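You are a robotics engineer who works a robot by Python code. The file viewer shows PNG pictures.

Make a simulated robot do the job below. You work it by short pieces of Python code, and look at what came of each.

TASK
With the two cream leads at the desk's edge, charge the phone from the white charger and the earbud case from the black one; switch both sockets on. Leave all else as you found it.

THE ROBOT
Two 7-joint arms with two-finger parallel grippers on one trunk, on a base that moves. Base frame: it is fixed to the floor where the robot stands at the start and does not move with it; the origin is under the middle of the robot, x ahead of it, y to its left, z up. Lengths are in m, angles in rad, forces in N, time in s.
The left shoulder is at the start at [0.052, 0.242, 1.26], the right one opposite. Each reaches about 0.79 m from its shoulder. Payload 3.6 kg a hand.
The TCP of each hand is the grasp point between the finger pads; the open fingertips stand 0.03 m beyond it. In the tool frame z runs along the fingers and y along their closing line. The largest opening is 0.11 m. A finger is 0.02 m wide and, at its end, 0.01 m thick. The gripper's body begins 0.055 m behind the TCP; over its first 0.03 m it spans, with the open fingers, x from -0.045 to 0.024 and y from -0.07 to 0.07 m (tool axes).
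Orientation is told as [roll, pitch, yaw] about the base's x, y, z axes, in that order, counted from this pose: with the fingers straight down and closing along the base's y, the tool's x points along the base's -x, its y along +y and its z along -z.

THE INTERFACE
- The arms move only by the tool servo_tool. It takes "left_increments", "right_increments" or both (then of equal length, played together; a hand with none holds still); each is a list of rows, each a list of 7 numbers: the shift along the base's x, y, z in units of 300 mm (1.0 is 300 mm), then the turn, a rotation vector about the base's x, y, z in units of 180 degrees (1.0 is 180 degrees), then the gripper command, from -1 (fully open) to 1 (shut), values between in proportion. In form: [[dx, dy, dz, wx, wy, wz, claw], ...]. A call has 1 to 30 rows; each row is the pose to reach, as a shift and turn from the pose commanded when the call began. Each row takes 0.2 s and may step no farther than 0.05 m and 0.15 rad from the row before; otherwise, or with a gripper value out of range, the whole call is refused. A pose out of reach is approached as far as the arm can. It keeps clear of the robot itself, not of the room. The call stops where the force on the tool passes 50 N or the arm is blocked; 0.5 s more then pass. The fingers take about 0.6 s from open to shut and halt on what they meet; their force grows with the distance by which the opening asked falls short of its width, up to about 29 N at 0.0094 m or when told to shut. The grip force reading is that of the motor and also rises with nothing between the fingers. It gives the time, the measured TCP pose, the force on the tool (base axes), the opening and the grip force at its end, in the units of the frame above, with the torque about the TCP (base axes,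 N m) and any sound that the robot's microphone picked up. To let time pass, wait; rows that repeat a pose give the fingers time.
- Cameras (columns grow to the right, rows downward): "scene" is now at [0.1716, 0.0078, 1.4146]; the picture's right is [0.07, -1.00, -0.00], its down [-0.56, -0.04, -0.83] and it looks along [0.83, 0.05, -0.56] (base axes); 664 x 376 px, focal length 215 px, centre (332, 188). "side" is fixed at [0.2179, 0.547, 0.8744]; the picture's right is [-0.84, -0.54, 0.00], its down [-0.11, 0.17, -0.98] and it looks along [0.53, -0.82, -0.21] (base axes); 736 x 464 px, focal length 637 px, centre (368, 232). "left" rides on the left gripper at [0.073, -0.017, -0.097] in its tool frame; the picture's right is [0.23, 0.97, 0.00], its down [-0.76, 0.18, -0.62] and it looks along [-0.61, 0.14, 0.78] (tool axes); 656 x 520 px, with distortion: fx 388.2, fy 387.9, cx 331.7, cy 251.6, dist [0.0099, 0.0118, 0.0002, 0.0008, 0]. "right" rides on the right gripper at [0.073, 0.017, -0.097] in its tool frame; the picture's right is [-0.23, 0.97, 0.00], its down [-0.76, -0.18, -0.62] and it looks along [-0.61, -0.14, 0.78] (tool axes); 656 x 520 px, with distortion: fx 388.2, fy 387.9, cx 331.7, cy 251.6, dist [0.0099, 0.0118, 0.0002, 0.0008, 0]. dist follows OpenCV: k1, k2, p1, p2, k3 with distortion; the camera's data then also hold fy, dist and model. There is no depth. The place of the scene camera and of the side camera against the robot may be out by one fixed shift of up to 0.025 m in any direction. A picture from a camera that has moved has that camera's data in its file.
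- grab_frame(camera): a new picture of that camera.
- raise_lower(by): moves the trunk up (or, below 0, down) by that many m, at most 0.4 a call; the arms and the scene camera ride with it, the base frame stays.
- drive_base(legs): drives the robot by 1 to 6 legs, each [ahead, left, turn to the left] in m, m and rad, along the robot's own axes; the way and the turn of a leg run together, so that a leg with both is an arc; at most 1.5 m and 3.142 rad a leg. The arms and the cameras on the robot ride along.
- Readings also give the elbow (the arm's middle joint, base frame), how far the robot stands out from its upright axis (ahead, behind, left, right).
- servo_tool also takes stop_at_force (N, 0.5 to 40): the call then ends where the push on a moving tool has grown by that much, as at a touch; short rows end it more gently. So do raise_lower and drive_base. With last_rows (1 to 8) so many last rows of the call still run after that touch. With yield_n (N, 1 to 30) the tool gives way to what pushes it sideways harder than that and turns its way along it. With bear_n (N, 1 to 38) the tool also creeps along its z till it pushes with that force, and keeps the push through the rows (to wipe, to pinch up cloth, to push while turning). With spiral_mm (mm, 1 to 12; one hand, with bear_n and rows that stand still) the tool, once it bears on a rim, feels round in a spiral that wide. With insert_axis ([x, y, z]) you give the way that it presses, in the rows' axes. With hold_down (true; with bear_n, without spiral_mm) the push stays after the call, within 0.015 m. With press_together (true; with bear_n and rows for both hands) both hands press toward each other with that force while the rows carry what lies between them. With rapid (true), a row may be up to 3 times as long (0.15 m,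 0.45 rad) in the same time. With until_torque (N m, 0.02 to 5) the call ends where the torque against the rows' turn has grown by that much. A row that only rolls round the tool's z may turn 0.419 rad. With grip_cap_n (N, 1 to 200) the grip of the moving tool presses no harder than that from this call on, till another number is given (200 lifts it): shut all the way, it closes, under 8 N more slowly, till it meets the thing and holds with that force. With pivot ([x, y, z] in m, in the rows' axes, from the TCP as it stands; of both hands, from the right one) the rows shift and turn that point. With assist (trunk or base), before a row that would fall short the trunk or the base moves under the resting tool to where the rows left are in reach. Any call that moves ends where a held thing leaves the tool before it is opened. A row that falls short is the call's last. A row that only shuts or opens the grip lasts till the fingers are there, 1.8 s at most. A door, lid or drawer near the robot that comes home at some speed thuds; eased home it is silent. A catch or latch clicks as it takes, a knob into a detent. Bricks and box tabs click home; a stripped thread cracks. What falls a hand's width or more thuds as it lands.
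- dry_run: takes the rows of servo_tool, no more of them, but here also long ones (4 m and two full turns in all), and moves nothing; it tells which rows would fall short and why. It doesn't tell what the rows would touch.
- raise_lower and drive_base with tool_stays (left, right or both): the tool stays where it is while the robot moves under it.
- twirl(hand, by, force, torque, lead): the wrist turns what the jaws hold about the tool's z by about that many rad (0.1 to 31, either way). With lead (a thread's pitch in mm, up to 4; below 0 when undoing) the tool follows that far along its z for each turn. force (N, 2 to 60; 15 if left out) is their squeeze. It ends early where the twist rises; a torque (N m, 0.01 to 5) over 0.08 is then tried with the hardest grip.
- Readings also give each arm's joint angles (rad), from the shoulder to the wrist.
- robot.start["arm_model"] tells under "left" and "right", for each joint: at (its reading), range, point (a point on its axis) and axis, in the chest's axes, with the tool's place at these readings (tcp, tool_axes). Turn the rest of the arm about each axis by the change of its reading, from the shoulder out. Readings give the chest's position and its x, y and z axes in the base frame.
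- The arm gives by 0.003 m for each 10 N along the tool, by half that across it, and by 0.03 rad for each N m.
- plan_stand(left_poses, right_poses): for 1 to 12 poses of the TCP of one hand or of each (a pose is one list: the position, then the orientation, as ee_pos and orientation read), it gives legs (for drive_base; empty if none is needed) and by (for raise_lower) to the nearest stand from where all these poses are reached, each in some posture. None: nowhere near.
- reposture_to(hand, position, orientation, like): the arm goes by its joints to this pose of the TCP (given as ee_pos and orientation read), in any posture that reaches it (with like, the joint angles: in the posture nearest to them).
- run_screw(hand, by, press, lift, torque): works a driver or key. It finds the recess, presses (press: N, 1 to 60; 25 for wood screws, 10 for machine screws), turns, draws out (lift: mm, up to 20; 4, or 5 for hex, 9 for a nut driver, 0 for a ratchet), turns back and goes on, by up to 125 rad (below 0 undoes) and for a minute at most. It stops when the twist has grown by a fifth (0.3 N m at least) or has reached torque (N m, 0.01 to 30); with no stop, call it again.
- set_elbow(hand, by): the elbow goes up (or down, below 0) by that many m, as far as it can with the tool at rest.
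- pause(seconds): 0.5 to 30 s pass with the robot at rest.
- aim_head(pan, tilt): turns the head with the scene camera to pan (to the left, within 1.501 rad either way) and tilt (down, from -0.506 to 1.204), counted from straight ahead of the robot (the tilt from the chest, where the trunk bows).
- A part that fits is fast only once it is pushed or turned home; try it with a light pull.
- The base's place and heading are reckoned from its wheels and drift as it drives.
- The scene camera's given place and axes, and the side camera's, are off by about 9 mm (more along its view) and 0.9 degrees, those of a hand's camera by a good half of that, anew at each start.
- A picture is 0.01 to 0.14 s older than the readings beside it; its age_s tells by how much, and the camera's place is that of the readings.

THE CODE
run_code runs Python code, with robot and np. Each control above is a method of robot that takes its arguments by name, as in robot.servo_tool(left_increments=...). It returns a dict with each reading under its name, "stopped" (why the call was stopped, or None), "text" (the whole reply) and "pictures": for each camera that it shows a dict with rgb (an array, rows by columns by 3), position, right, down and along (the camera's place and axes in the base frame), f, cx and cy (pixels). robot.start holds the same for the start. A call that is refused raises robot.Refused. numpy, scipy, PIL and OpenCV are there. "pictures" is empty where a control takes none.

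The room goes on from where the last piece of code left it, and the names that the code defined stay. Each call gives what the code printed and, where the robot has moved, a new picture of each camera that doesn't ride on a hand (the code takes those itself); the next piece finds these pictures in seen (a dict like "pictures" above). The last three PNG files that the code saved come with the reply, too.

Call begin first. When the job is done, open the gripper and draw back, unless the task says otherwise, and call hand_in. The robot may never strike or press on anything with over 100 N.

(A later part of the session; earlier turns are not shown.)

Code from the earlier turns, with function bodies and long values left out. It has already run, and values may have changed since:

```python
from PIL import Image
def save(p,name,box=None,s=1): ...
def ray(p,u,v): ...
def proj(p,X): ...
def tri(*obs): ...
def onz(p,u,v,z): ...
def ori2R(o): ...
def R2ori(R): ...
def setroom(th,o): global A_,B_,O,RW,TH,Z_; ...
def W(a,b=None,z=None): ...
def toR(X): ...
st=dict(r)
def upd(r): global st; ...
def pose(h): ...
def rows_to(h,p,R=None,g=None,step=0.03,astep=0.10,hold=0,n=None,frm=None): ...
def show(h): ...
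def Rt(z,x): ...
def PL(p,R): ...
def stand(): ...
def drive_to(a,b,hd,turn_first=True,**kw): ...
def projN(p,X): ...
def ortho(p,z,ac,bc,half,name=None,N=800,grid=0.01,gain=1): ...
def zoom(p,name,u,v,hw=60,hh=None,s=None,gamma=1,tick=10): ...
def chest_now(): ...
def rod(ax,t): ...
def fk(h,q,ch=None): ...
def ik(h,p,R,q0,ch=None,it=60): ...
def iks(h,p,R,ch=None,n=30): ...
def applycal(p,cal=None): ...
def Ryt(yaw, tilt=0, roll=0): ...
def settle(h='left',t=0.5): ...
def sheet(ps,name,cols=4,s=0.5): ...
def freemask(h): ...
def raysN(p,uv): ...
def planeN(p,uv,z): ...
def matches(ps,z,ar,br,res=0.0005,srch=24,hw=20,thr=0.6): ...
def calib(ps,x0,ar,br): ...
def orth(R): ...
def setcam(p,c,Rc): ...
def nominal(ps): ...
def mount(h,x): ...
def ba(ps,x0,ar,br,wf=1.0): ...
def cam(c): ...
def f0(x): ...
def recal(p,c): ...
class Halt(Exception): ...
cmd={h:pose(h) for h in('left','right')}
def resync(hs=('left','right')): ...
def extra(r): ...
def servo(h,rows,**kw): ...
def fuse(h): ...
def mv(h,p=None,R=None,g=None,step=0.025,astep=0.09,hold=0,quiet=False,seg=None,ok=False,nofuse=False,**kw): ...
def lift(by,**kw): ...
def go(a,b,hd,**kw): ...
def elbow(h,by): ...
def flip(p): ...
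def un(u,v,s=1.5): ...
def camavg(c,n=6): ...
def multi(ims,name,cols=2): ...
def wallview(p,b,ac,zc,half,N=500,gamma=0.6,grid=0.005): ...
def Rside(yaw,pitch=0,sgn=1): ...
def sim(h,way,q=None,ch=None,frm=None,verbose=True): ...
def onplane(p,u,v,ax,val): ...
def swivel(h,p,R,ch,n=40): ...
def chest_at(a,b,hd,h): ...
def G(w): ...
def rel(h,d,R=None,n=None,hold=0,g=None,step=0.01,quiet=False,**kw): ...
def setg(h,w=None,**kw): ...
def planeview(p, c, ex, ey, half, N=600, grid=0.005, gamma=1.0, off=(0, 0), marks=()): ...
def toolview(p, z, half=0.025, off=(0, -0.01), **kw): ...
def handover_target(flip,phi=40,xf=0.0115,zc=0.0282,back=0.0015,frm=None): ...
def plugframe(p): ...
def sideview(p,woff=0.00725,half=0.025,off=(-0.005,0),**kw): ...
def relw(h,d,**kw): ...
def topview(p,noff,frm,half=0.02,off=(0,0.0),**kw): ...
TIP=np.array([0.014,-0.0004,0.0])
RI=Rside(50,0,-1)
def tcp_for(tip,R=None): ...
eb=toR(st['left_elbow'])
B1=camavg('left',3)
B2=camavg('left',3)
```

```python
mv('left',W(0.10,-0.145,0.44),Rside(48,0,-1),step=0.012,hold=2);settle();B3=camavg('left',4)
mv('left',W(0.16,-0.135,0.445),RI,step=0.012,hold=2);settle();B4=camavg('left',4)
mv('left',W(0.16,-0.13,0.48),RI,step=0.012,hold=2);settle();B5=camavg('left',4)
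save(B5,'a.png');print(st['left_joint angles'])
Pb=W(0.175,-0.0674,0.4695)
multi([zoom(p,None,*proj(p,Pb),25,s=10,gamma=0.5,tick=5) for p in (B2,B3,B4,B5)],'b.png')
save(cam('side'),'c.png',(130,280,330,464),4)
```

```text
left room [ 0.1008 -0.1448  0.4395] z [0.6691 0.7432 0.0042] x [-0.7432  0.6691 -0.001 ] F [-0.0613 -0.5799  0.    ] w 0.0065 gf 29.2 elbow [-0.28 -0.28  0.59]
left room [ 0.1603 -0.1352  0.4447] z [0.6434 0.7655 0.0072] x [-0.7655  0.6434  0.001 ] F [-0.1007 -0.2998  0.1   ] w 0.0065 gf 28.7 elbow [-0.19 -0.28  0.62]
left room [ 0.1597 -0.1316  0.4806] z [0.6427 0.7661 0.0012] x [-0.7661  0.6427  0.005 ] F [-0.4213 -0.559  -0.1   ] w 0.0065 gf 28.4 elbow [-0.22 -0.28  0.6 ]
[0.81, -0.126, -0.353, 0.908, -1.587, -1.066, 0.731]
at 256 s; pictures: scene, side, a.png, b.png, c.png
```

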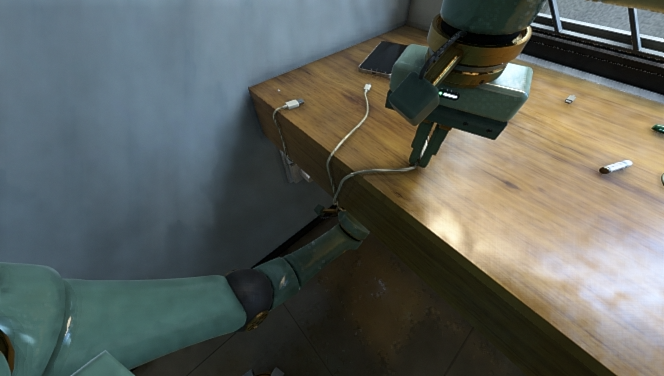

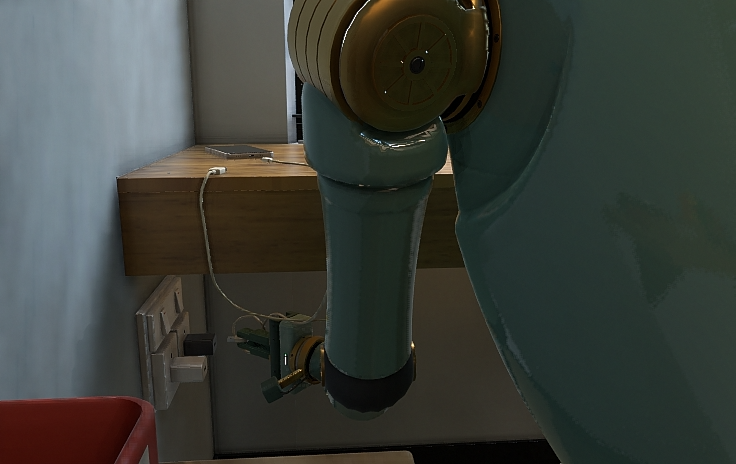

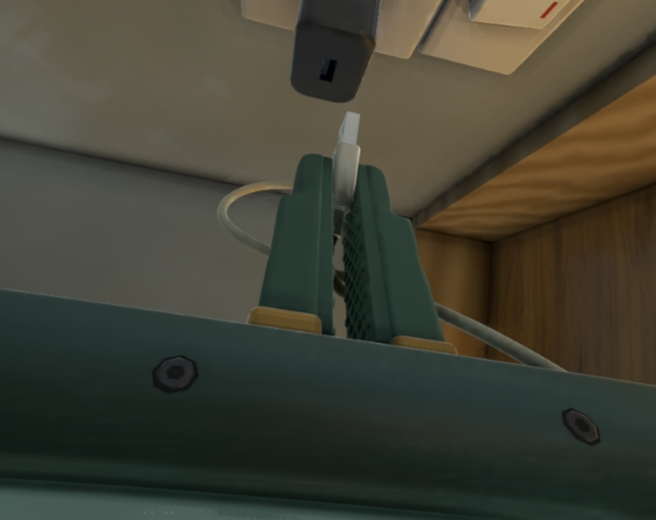

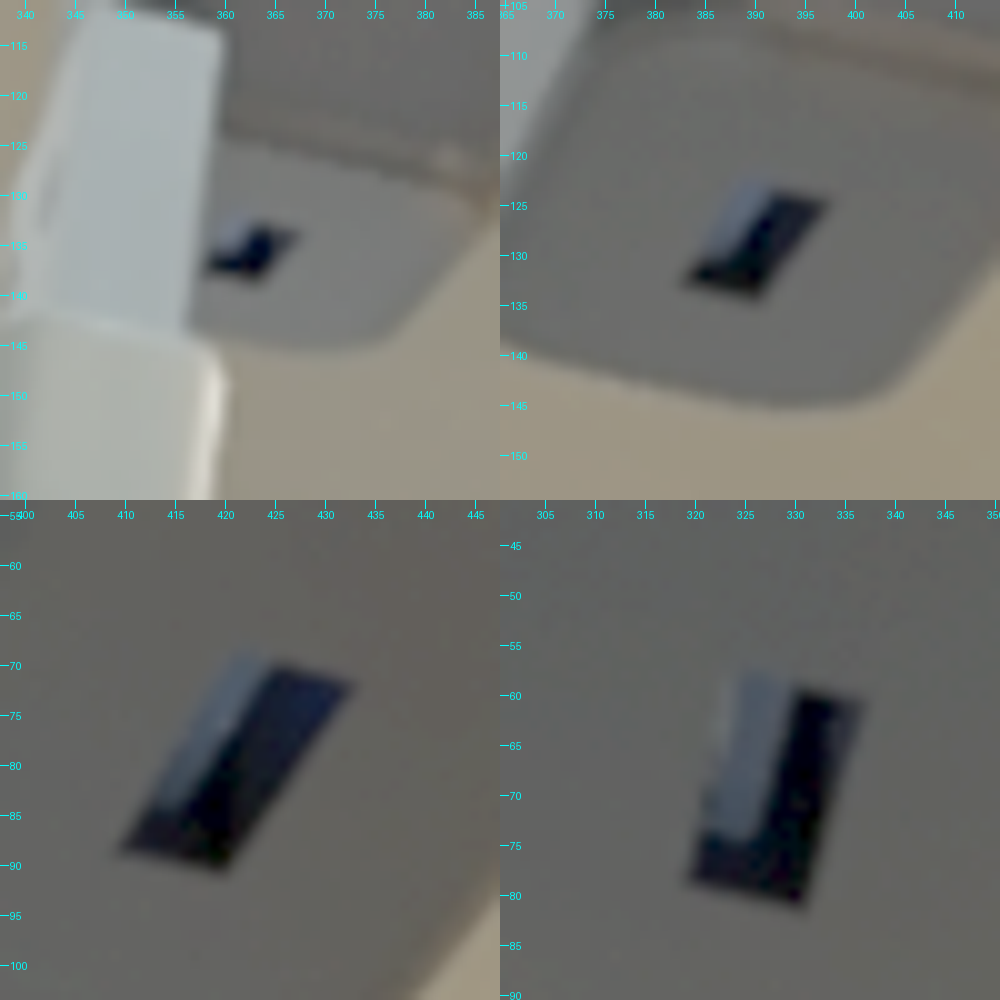

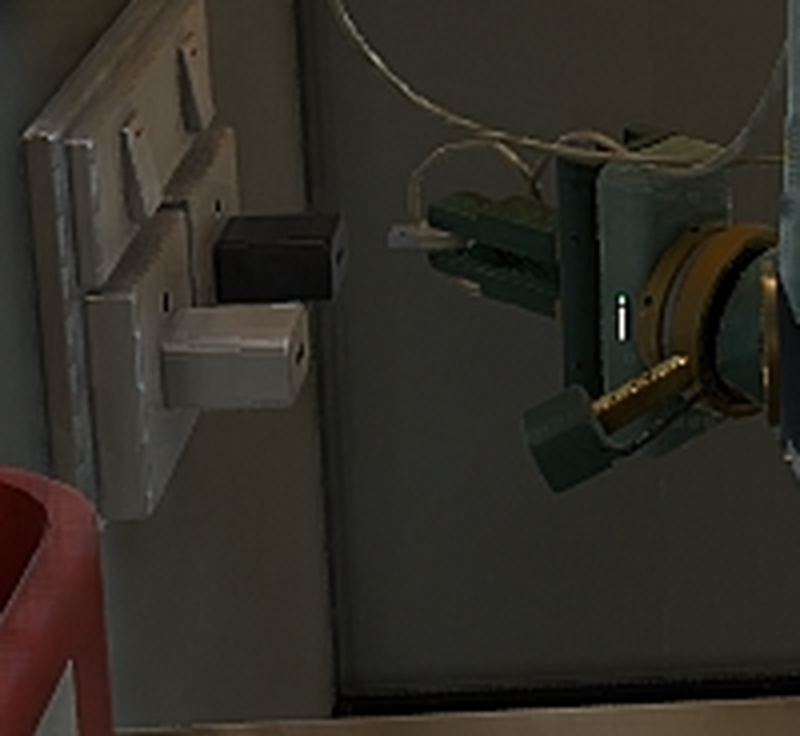

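```python
X,e=tri((B2,362.6,135.7),(B3,389.9,129.0),(B4,421,80.4),(B5,327.9,69.8));print(toR(X),e)
for nm,o in dict(nt=[(397.3,124.8),(433.2,71.8),(337.2,60.4)],ft=[(390.5,134.8),(420.2,91.3),(331,81.5)],fb=[(382.5,133.2),(409,89),(318.8,78.8)]).items():
    Y,e=tri(*[(p,*uv) for p,uv in zip((B3,B4,B5),o)]);print(nm,toR(Y),e)
Pb=X
mv('left',tcp_for(Pb-0.012*B_),RI,step=0.006,hold=2)
mv('left',tcp_for(Pb-0.004*B_),RI,step=0.004,hold=2);settle();B6=camavg('left',4)
K,u,w,n=plugframe(B6);print('tip',toR(K+TIP@np.array([u,w,n])))
zoom(B6,'a.png',350,115,40,s=11,gamma=0.6,tick=5)
print(proj(B6,Pb),proj(B6,K+TIP@np.array([u,w,n])))
```

```text
[ 0.1787 -0.0655  0.4701] [0.0006, 0.0006, 0.0003, 0.0006]
nt [ 0.1757 -0.0632  0.4731] [0.0001, 0.0003, 0.0003]
ft [ 0.1878 -0.0632  0.4731] [0.0002, 0.0002, 0.0004]
fb [ 0.1875 -0.0636  0.4684] [0.0003, 0.0001, 0.0004]
left room [ 0.1662 -0.1212  0.4689] z [0.6427 0.7661 0.0032] x [-0.7661  0.6427  0.004 ] F [ 0.0787 -0.5602 -1.1   ] w 0.0065 gf 29.4 elbow [-0.21 -0.27  0.62]
left room [ 0.1663 -0.1127  0.4689] z [0.6427 0.7661 0.0022] x [-0.7661  0.6427 -0.004 ] F [-0.1007 -0.2998 -0.5   ] w 0.0065 gf 29.0 elbow [-0.2  -0.27  0.61]
tip [ 0.1778 -0.0693  0.4686]
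[354.5104 113.4755] [349.1977 121.2358]
at 259 s; pictures: scene, side, a.png
```

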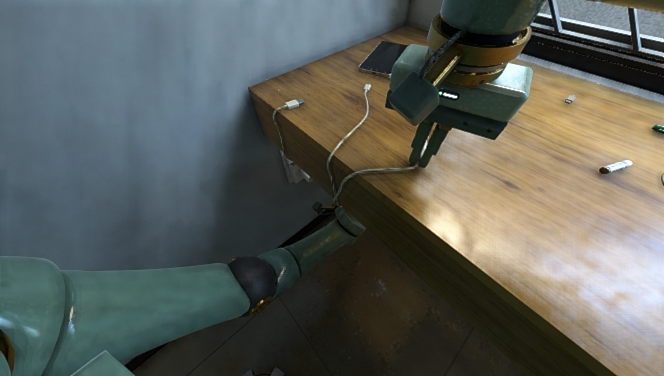

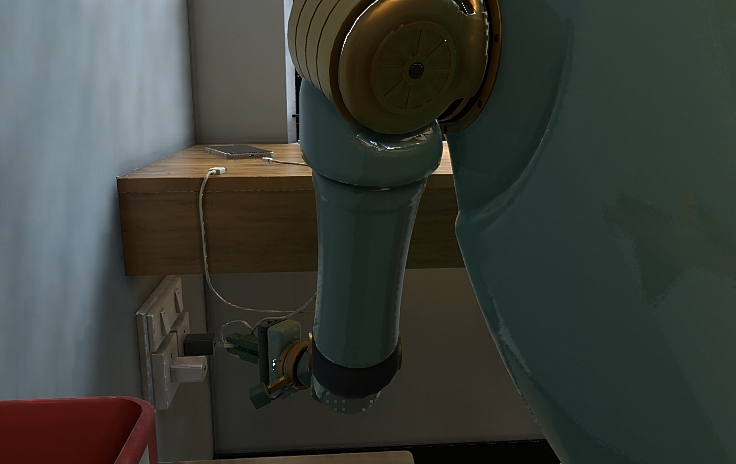

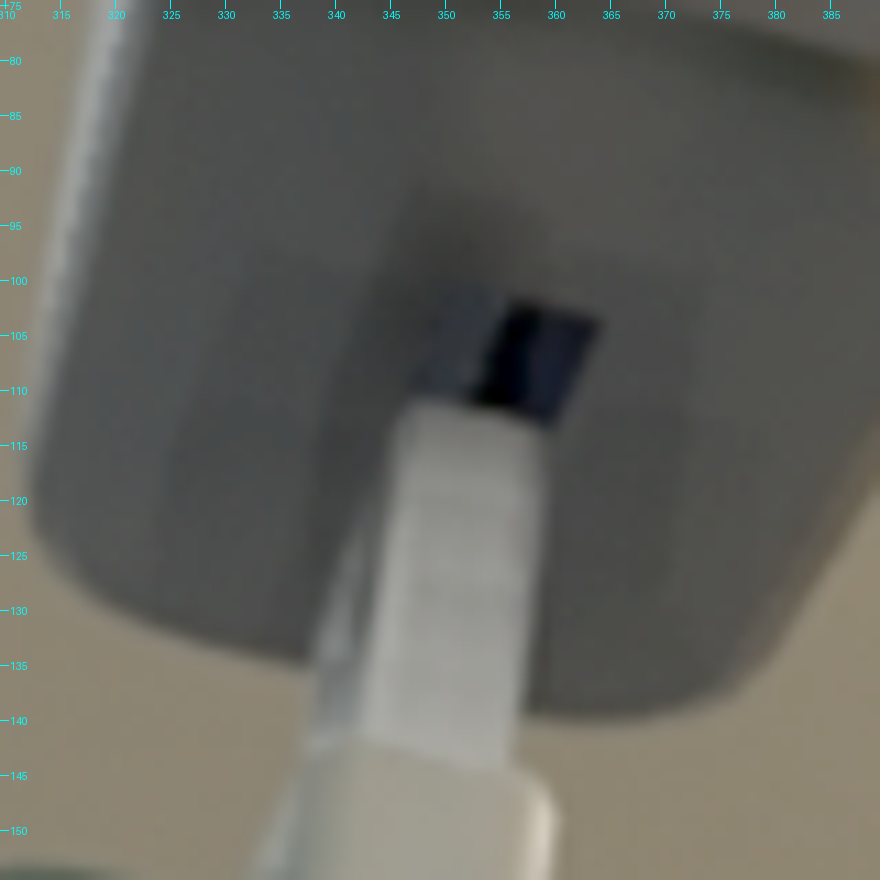

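```python
rel('left',[0,0,-0.006],hold=1)
r=rel('left',[0,0.009,0],n=15,stop_at_force=2.5)
r=settle(t=1.0);show('left');B7=camavg('left',5)
K,u,w,n=plugframe(B7);T=K+TIP@np.array([u,w,n]);print('tip',toR(T))
def faceview(p,gamma=0.5,du=0,half=0.012,off=(0,0.003)):
    K,u,w,n=plugframe(p);T=K+TIP@np.array([u,w,n])+du*u
    return planeview(p,T,-w,n,half,grid=0.002,gamma=gamma,off=off,marks=[[(-.006,-.00225),(.006,-.00225),(.006,.00225),(-.006,.00225),(-.006,-.00225)]])
multi([faceview(B7),zoom(B7,None,357,120,30,s=10,gamma=0.5,tick=5)],'a.png')
```

```text
left room [ 0.166  -0.1129  0.4622] z [0.6427 0.7661 0.0022] x [-0.7661  0.6427 -0.004 ] F [-0.3414 -0.6192  0.1   ] w 0.0065 gf 29.4 elbow [-0.2  -0.27  0.62]
  >> stopped in row 9 (left hand): the force on the tool changed by as much as was asked; the commanded pose now lies on the row's line, as far along as the tool got
left room [ 0.1662 -0.1093  0.4635] z [0.6427 0.7661 0.0022] x [-0.7661  0.6427 -0.004 ] F [-0.7048 -2.0984  0.5   ] w 0.0065 gf 29.3 elbow [-0.2  -0.26  0.62]
left room [ 0.1663 -0.1093  0.4636] z [0.6427 0.7661 0.0022] x [-0.7661  0.6427 -0.004 ] F [-0.405  -2.1991  0.1   ] w 0.0065 gf 29.0 elbow [-0.2  -0.26  0.62]
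tip [ 0.1782 -0.0663  0.4629]
at 263 s; pictures: scene, side, a.png
```

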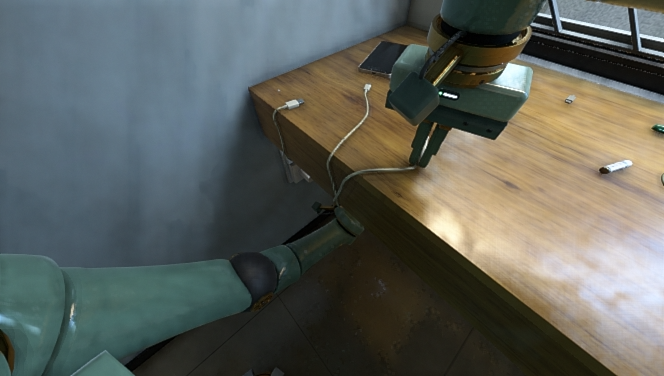

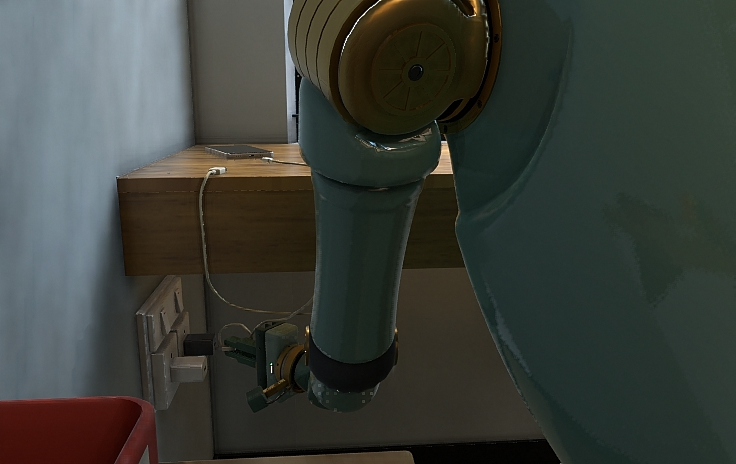

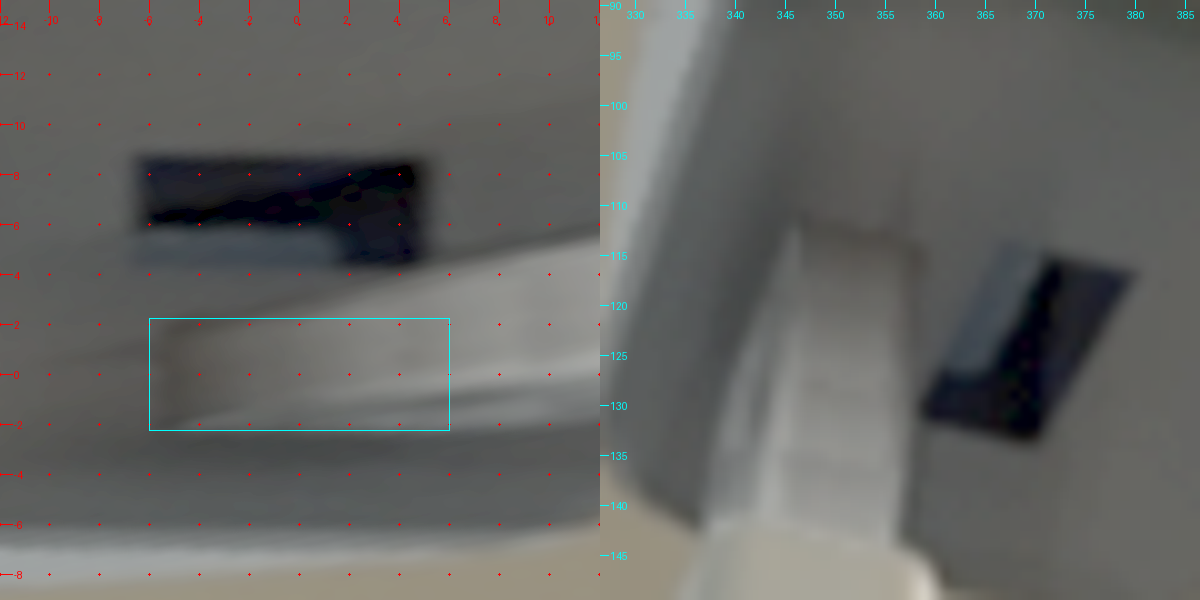

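```python
b_face=toR(pose('left')[0])[1]
rel('left',[0,-0.002,0],hold=1)
rel('left',[-0.0005,0,0.0066],n=2,hold=3);B8=camavg('left',4)
r=rel('left',[0,0.008,0],n=16,stop_at_force=4)
r=settle(t=0.6);show('left');B9=camavg('left',4);print('depth',toR(pose('left')[0])[1]-b_face)
multi([zoom(p,None,352,120,30,s=10,gamma=0.5,tick=5) for p in (B8,B9)],'a.png')
```

```text
left room [ 0.1663 -0.1116  0.4634] z [0.6427 0.7661 0.0022] x [-0.7661  0.6427 -0.004 ] F [ 0.8785 -0.662   0.2   ] w 0.0065 gf 28.6 elbow [-0.2  -0.27  0.62]
left room [ 0.1656 -0.1114  0.4699] z [0.6427 0.7661 0.0022] x [-0.7661  0.6427 -0.004 ] F [-0.5208 -0.3588  0.1   ] w 0.0065 gf 29.2 elbow [-0.21 -0.27  0.61]
  >> stopped in row 16 (left hand): the force on the tool changed by as much as was asked; the commanded pose now lies on the row's line, as far along as the tool got
left room [ 0.1658 -0.1059  0.4706] z [0.6427 0.7661 0.0022] x [-0.7661  0.6427 -0.004 ] F [-0.162  -0.8796  0.1   ] w 0.0065 gf 28.9 elbow [-0.21 -0.27  0.61]
left room [ 0.1658 -0.1059  0.4705] z [0.6427 0.7661 0.0022] x [-0.7661  0.6427 -0.004 ] F [-0.243  -1.3195  0.3   ] w 0.0065 gf 28.7 elbow [-0.21 -0.26  0.61]
depth 0.0033610812796783934
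at 269 s; pictures: scene, side, a.png
```

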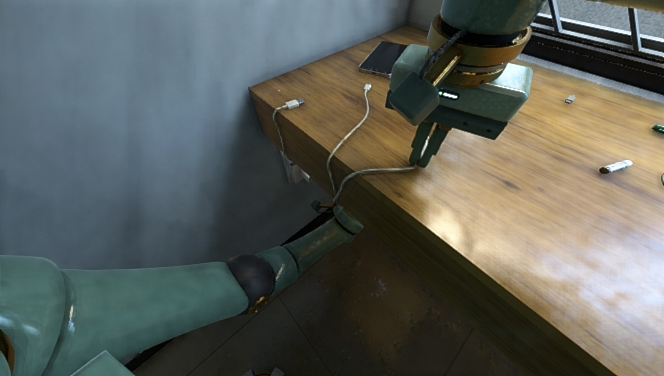

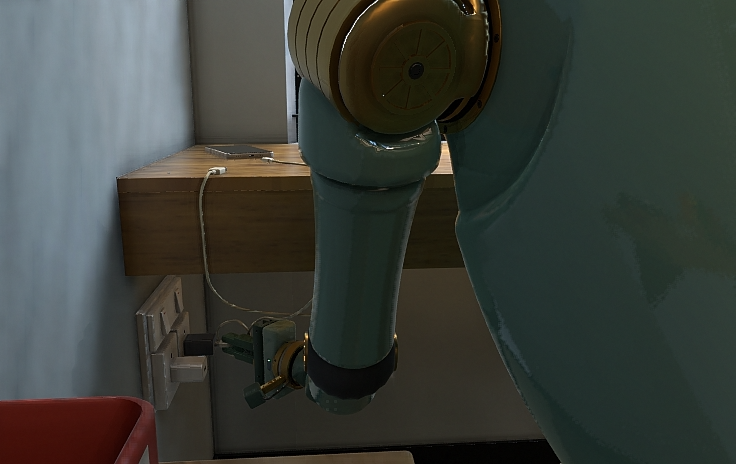

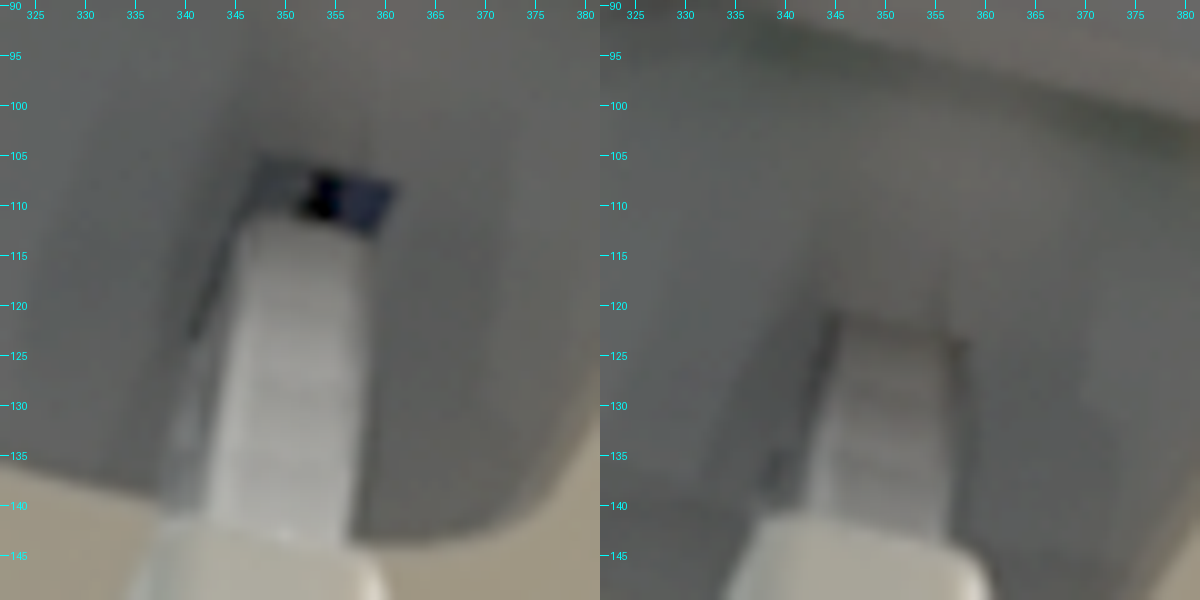

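```python
r=rel('left',[0,0.011,0],n=22,stop_at_force=14)
r=settle(t=0.6);show('left');B10=camavg('left',4);print('depth',toR(pose('left')[0])[1]-b_face,r['left_wrist_torque'])
multi([zoom(p,None,352,130,30,s=10,gamma=0.5,tick=5) for p in (B9,B10)],'a.png')
```

```text
left room [ 0.1653 -0.1017  0.4685] z [0.6503 0.7597 0.0032] x [-0.7597  0.6503 -0.006 ] F [ -1.93   -13.1957   0.    ] w 0.0065 gf 28.7 elbow [-0.21 -0.26  0.61]
left room [ 0.1654 -0.1016  0.4685] z [0.6503 0.7597 0.0032] x [-0.7597  0.6503 -0.006 ] F [ -1.0098 -13.1377   0.4   ] w 0.0065 gf 29.4 elbow [-0.21 -0.26  0.61]
depth 0.007722159981285864 [0.02, -0.02, -0.13]
at 274 s; pictures: scene, side, a.png
```

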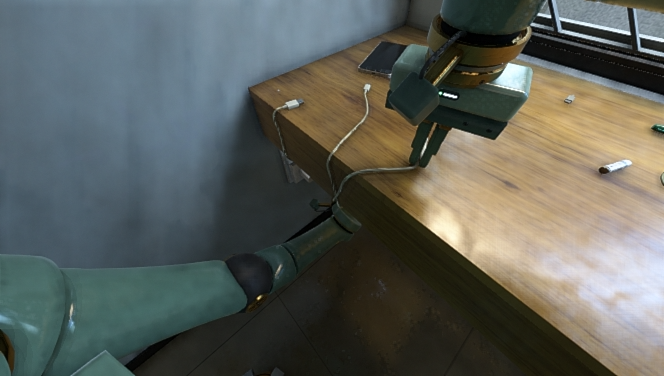

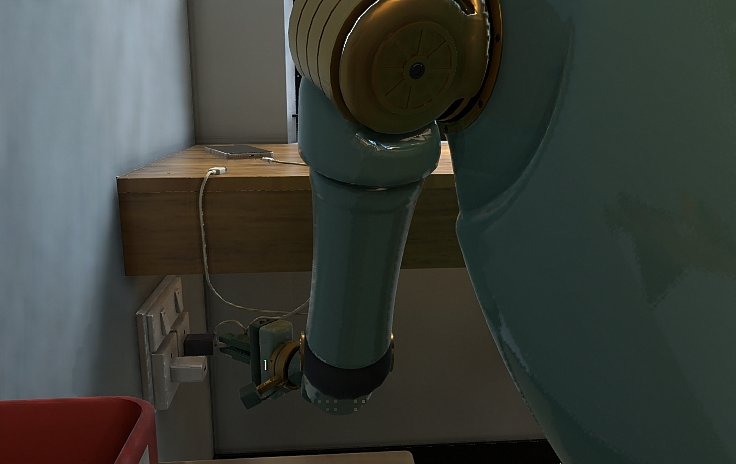

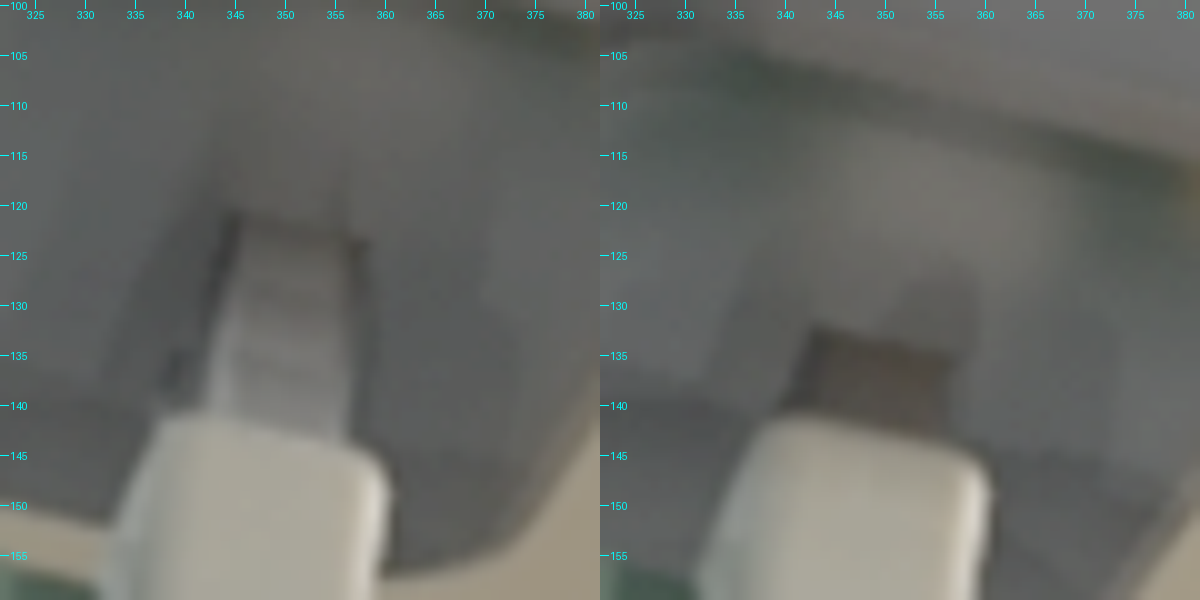

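```python
ps=[]
for i in range(3):
    r=rel('left',[0,0.001,0],n=2,hold=2);ps.append(camavg('left',3))
    if abs((RW.T@st['left_wrist_force'])[1])>24: break
multi([zoom(p,None,352,130,30,s=10,gamma=0.5,tick=5) for p in [B10]+ps],'a.png')
```

```text
left room [ 0.1652 -0.0987  0.4701] z [0.6465 0.7629 0.0022] x [-0.7629  0.6465 -0.005 ] F [ -2.4648 -10.9144  -0.5   ] w 0.0065 gf 29.3 elbow [-0.21 -0.26  0.61]
  >> heard: snap
left room [ 0.1652 -0.0985  0.4694] z [0.6465 0.7629 0.0032] x [-0.7629  0.6465 -0.006 ] F [ -1.9428 -10.0556   0.1   ] w 0.0065 gf 29.3 elbow [-0.21 -0.26  0.61]
left room [ 0.1652 -0.0981  0.4694] z [0.6465 0.7629 0.0022] x [-0.7629  0.6465 -0.006 ] F [ -1.2437 -10.4572  -0.2   ] w 0.0065 gf 29.5 elbow [-0.21 -0.26  0.61]
at 277 s; pictures: scene, side, a.png
```

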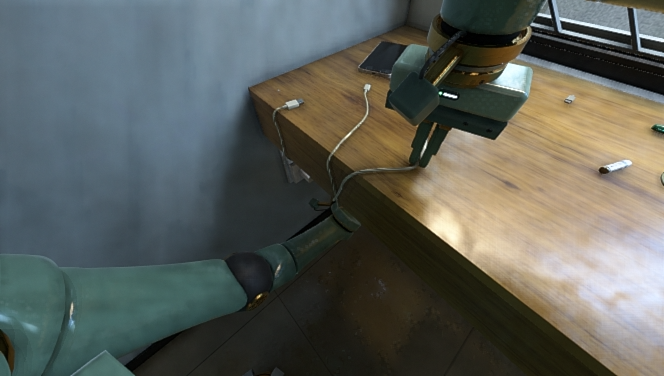

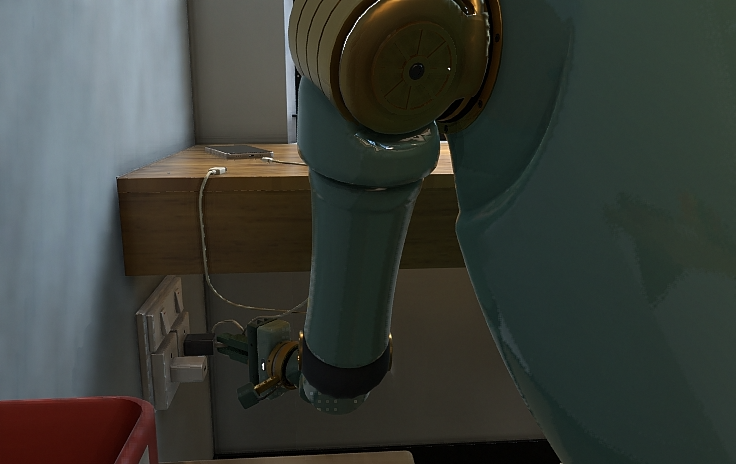

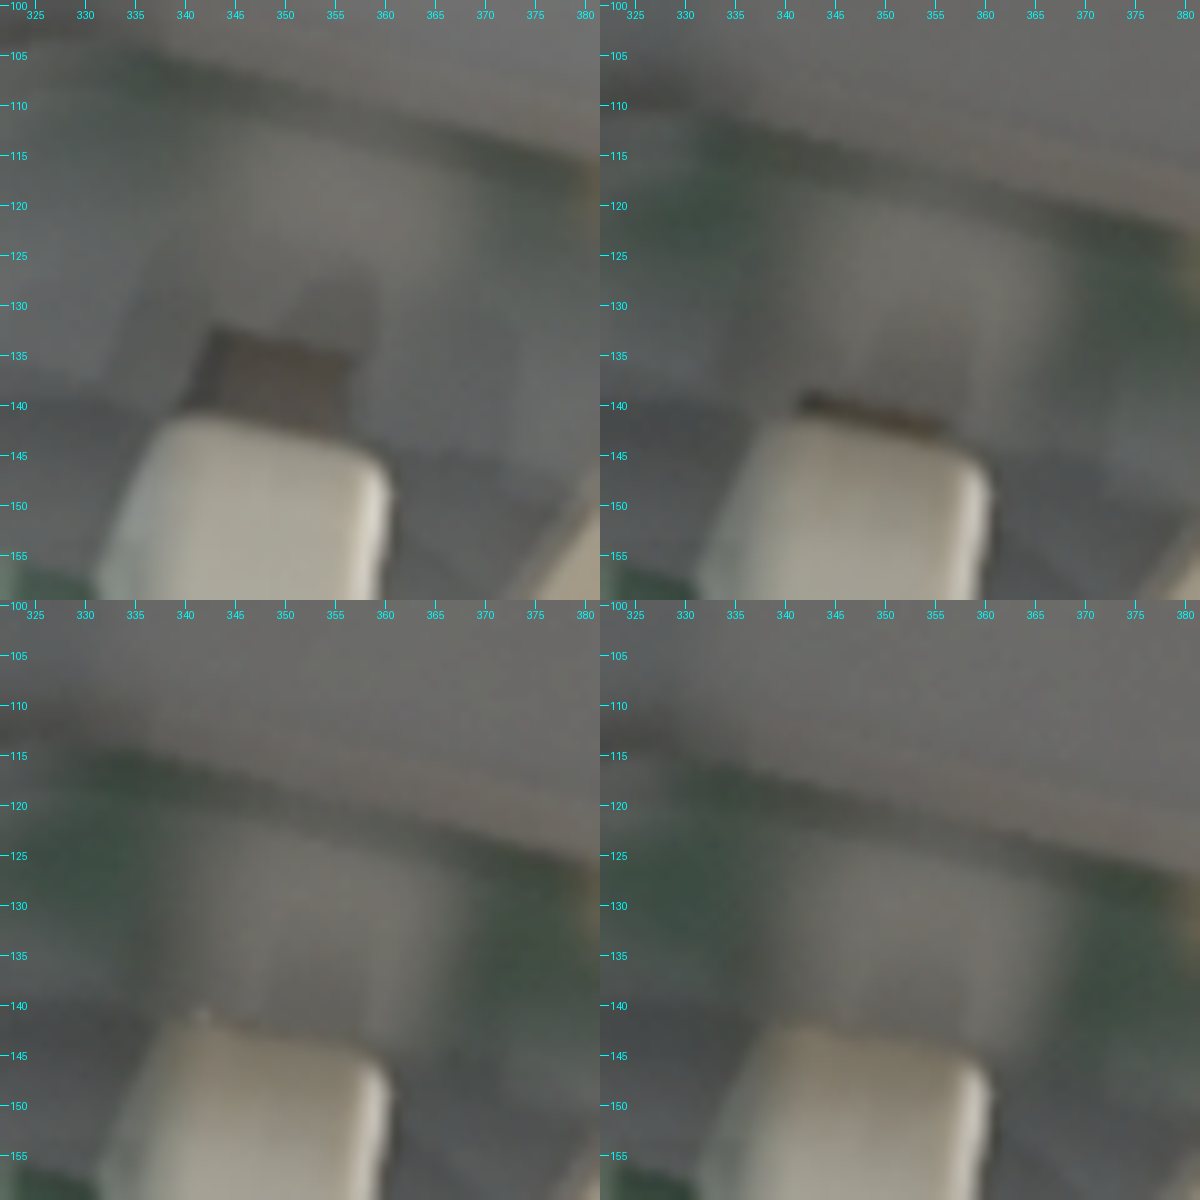

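```python
rel('left',[0,0.001,0],n=2,hold=3);a=camavg('left',3)
for i in range(10):
    F=RW.T@st['left_wrist_force']
    if F[1]>1.2: break
    rel('left',[np.clip(F[0]*0.0001,-.0003,.0003),-0.001 if F[1]<-4 else -0.0005,0],n=1,hold=3)
b=camavg('left',3)
multi([zoom(p,None,352,130,30,s=10,gamma=0.5,tick=5) for p in (a,b)],'a.png')
```

```text
left room [ 0.1652 -0.098   0.4695] z [0.648  0.7616 0.0012] x [-0.7616  0.648  -0.007 ] F [ -1.9519 -14.0556  -0.1   ] w 0.0065 gf 28.6 elbow [-0.21 -0.25  0.61]
left room [ 0.1652 -0.098   0.4695] z [0.648  0.7616 0.0012] x [-0.7616  0.648  -0.007 ] F [ -1.0874 -12.0776   0.3   ] w 0.0065 gf 29.3 elbow [-0.21 -0.25  0.61]
left room [ 0.1652 -0.098   0.4695] z [0.6465 0.7629 0.0012] x [-0.7629  0.6465 -0.007 ] F [ -0.7275 -12.0984  -0.2   ] w 0.0065 gf 29.5 elbow [-0.21 -0.26  0.61]
left room [ 0.1652 -0.098   0.4696] z [0.6465 0.7629 0.0012] x [-0.7629  0.6465 -0.007 ] F [ 0.0837 -7.2002 -0.7   ] w 0.0065 gf 28.7 elbow [-0.21 -0.26  0.61]
left room [ 0.1653 -0.098   0.4696] z [0.6442 0.7649 0.0022] x [-0.7648  0.6442 -0.007 ] F [-1.0727 -5.5776 -0.3   ] w 0.0065 gf 29.2 elbow [-0.21 -0.26  0.61]
left room [ 0.1653 -0.098   0.4697] z [0.6442 0.7649 0.0022] x [-0.7648  0.6442 -0.007 ] F [ 0.5083 -5.1412 -1.    ] w 0.0065 gf 28.9 elbow [-0.21 -0.26  0.61]
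left room [ 0.1653 -0.098   0.4697] z [0.6442 0.7649 0.0022] x [-0.7648  0.6442 -0.007 ] F [ 0.933  -3.0821 -0.4   ] w 0.0065 gf 28.6 elbow [-0.21 -0.26  0.61]
left room [ 0.1653 -0.098   0.4697] z [0.6434 0.7655 0.0022] x [-0.7655  0.6434 -0.005 ] F [ 0.3149 -2.2407 -0.3   ] w 0.0065 gf 29.1 elbow [-0.21 -0.26  0.61]
left room [ 0.1653 -0.098   0.4697] z [0.6434 0.7655 0.0022] x [-0.7655  0.6434 -0.005 ] F [ 0.3936 -2.8009 -0.3   ] w 0.0065 gf 29.2 elbow [-0.21 -0.26  0.61]
left room [ 0.1651 -0.098   0.4697] z [0.6457 0.7636 0.0012] x [-0.7636  0.6457 -0.006 ] F [ 2.8785 -0.6665 -0.8   ] w 0.0065 gf 29.6 elbow [-0.21 -0.26  0.61]
left room [ 0.1652 -0.098   0.4697] z [0.6427 0.7661 0.0012] x [-0.7661  0.6427 -0.005 ] F [2.1018 0.7952 1.    ] w 0.0065 gf 29.1 elbow [-0.21 -0.26  0.61]
at 287 s; pictures: scene, side, a.png
```

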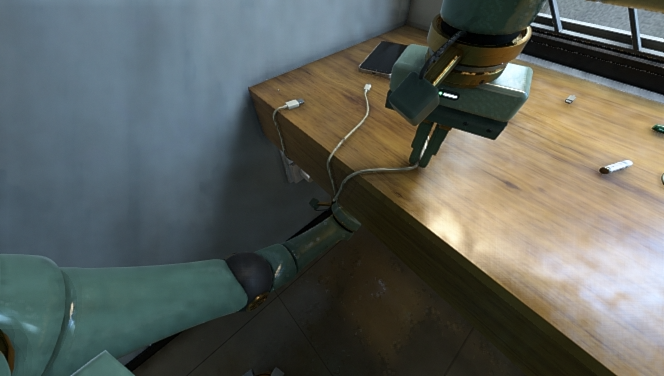

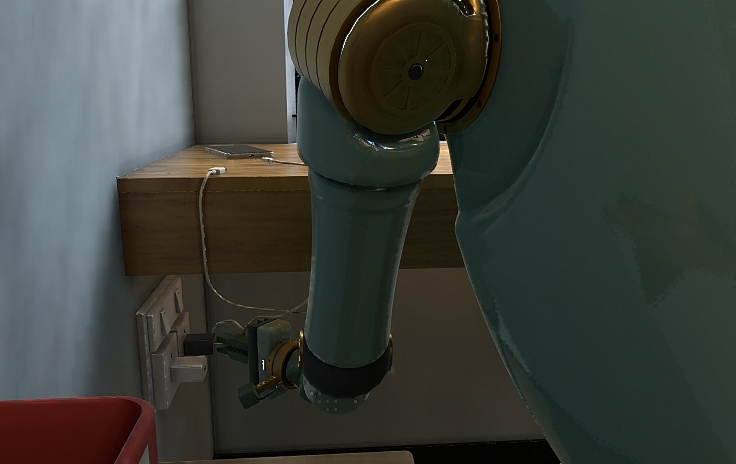

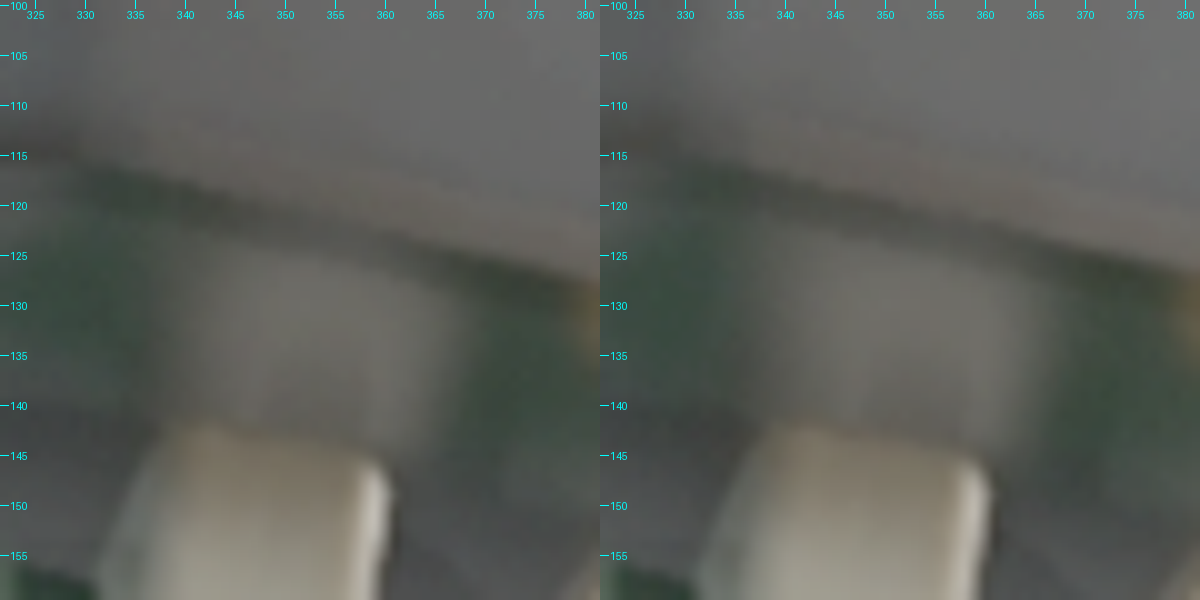

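```python
setg('left',0.028)
mv('left',cmd['left'][0]-0.04*RI[:,2],RI,step=0.008,stop_at_force=3);a=cam('left');s1=cam('side')
mv('left',W(0.09,-0.15,0.44),Rside(45,0,-1),step=0.01,stop_at_force=3);b=cam('left');s2=cam('side')
multi([Image.fromarray(p['rgb']) for p in(a,b)],'a.png')
multi([Image.fromarray(p['rgb']).crop((130,280,330,464)).resize((700,644),Image.LANCZOS) for p in(s1,s2)],'b.png')
```

```text
left room [ 0.165  -0.0988  0.4698] z [ 0.6427  0.7661 -0.0008] x [-0.7661  0.6427 -0.005 ] F [-0.2396  0.1805 -0.3   ] w 0.0283 gf 0.1 elbow [-0.21 -0.26  0.61]
left room [ 0.139  -0.1291  0.4707] z [ 0.6434  0.7655 -0.0018] x [-0.7655  0.6434  0.004 ] F [ 1.     -0.0023  0.3   ] w 0.0283 gf 0.0 elbow [-0.24 -0.28  0.6 ]
left room [ 0.0905 -0.1528  0.4419] z [0.7075 0.7067 0.0012] x [-0.7067  0.7075  0.004 ] F [-0.8391  0.3819  0.1   ] w 0.0283 gf 0.0 elbow [-0.29 -0.28  0.58]
at 294 s; pictures: scene, side, a.png, b.png
```

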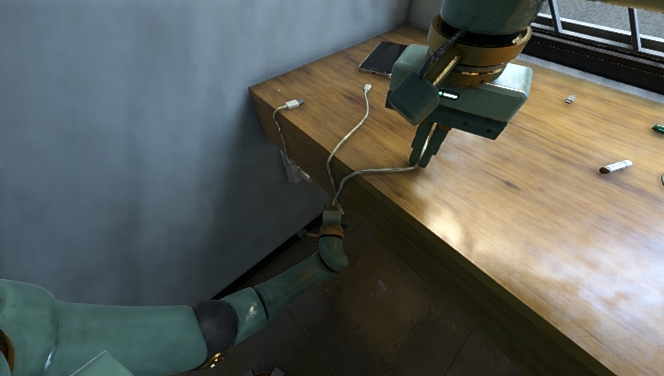

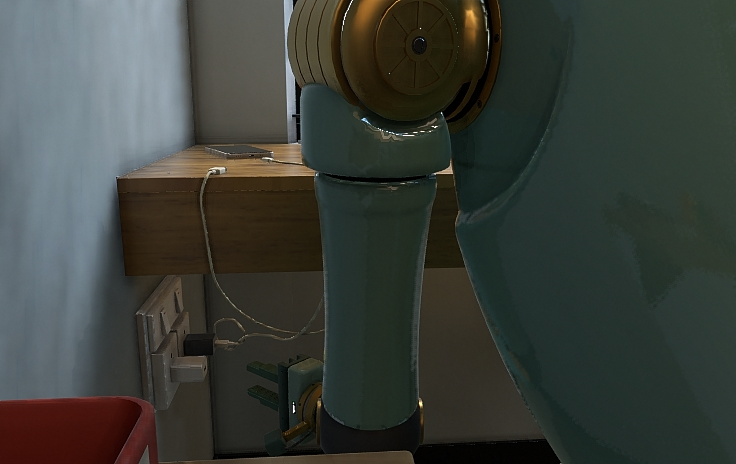

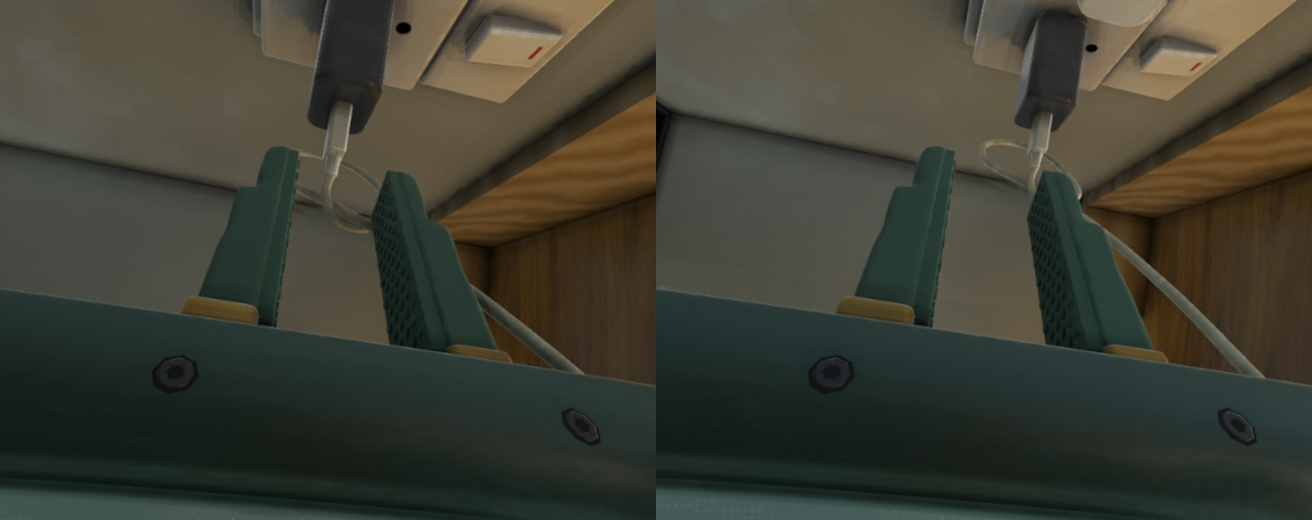

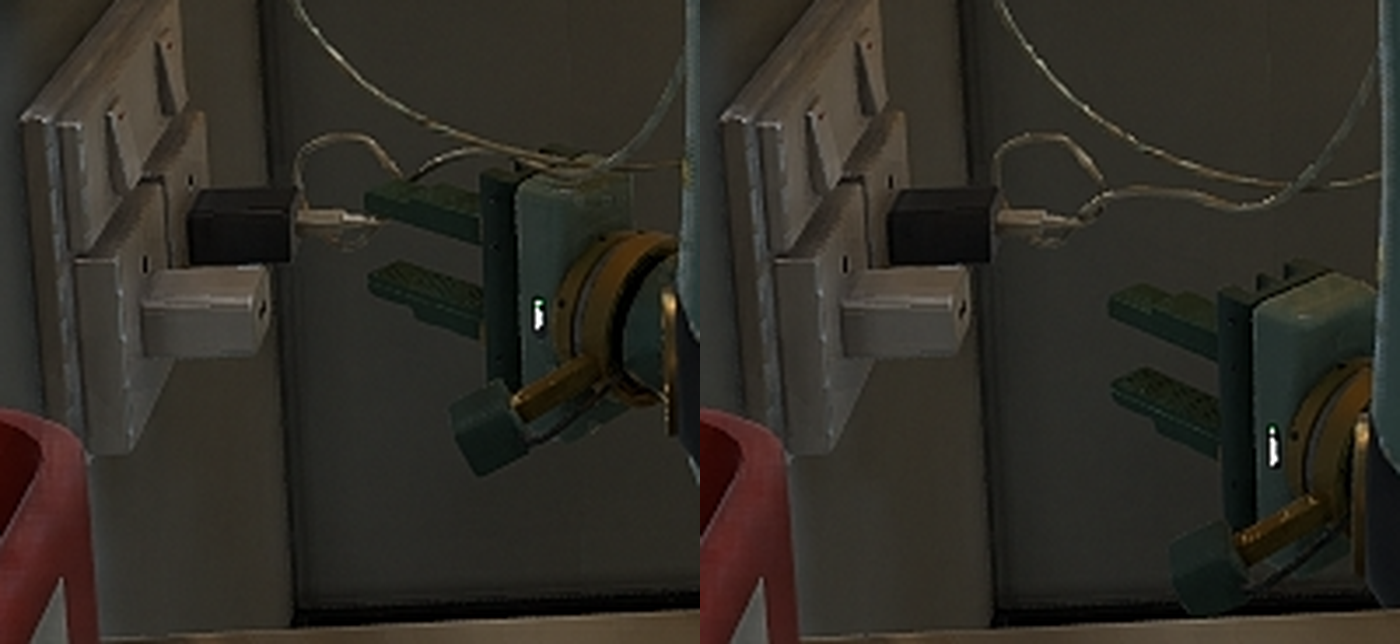

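```python
mv('left',W(0.02,-0.15,0.435),Rside(42,0,-1),step=0.012,stop_at_force=3);settle();E1=camavg('left',3)
mv('left',W(-0.08,-0.17,0.44),Rside(35,0,-1),step=0.012,stop_at_force=3);settle()
mv('left',W(-0.09,-0.2,0.47),Rside(25,0,-1),step=0.012,stop_at_force=3);settle();E2=camavg('left',3)
multi([Image.fromarray(np.rot90(p['rgb'])) for p in(E1,E2)],'a.png')
```

```text
left room [ 0.0212 -0.1496  0.4353] z [0.744  0.6682 0.0022] x [-0.6682  0.744  -0.004 ] F [-0.3993  0.3009 -0.4   ] w 0.0283 gf 0.0 elbow [-0.37 -0.26  0.58]
left room [-0.0786 -0.1701  0.439 ] z [ 0.818   0.5752 -0.0008] x [-0.5752  0.818  -0.    ] F [ 0.2199 -0.0405 -0.4   ] w 0.0283 gf 0.0 elbow [-0.47 -0.24  0.6 ]
left room [-0.0914 -0.1996  0.4699] z [ 0.9069  0.4212 -0.0028] x [-0.4212  0.9069 -0.002 ] F [ 0.2199 -0.0405  0.7   ] w 0.0283 gf 0.0 elbow [-0.5  -0.21  0.62]
at 307 s; pictures: scene, side, a.png
```

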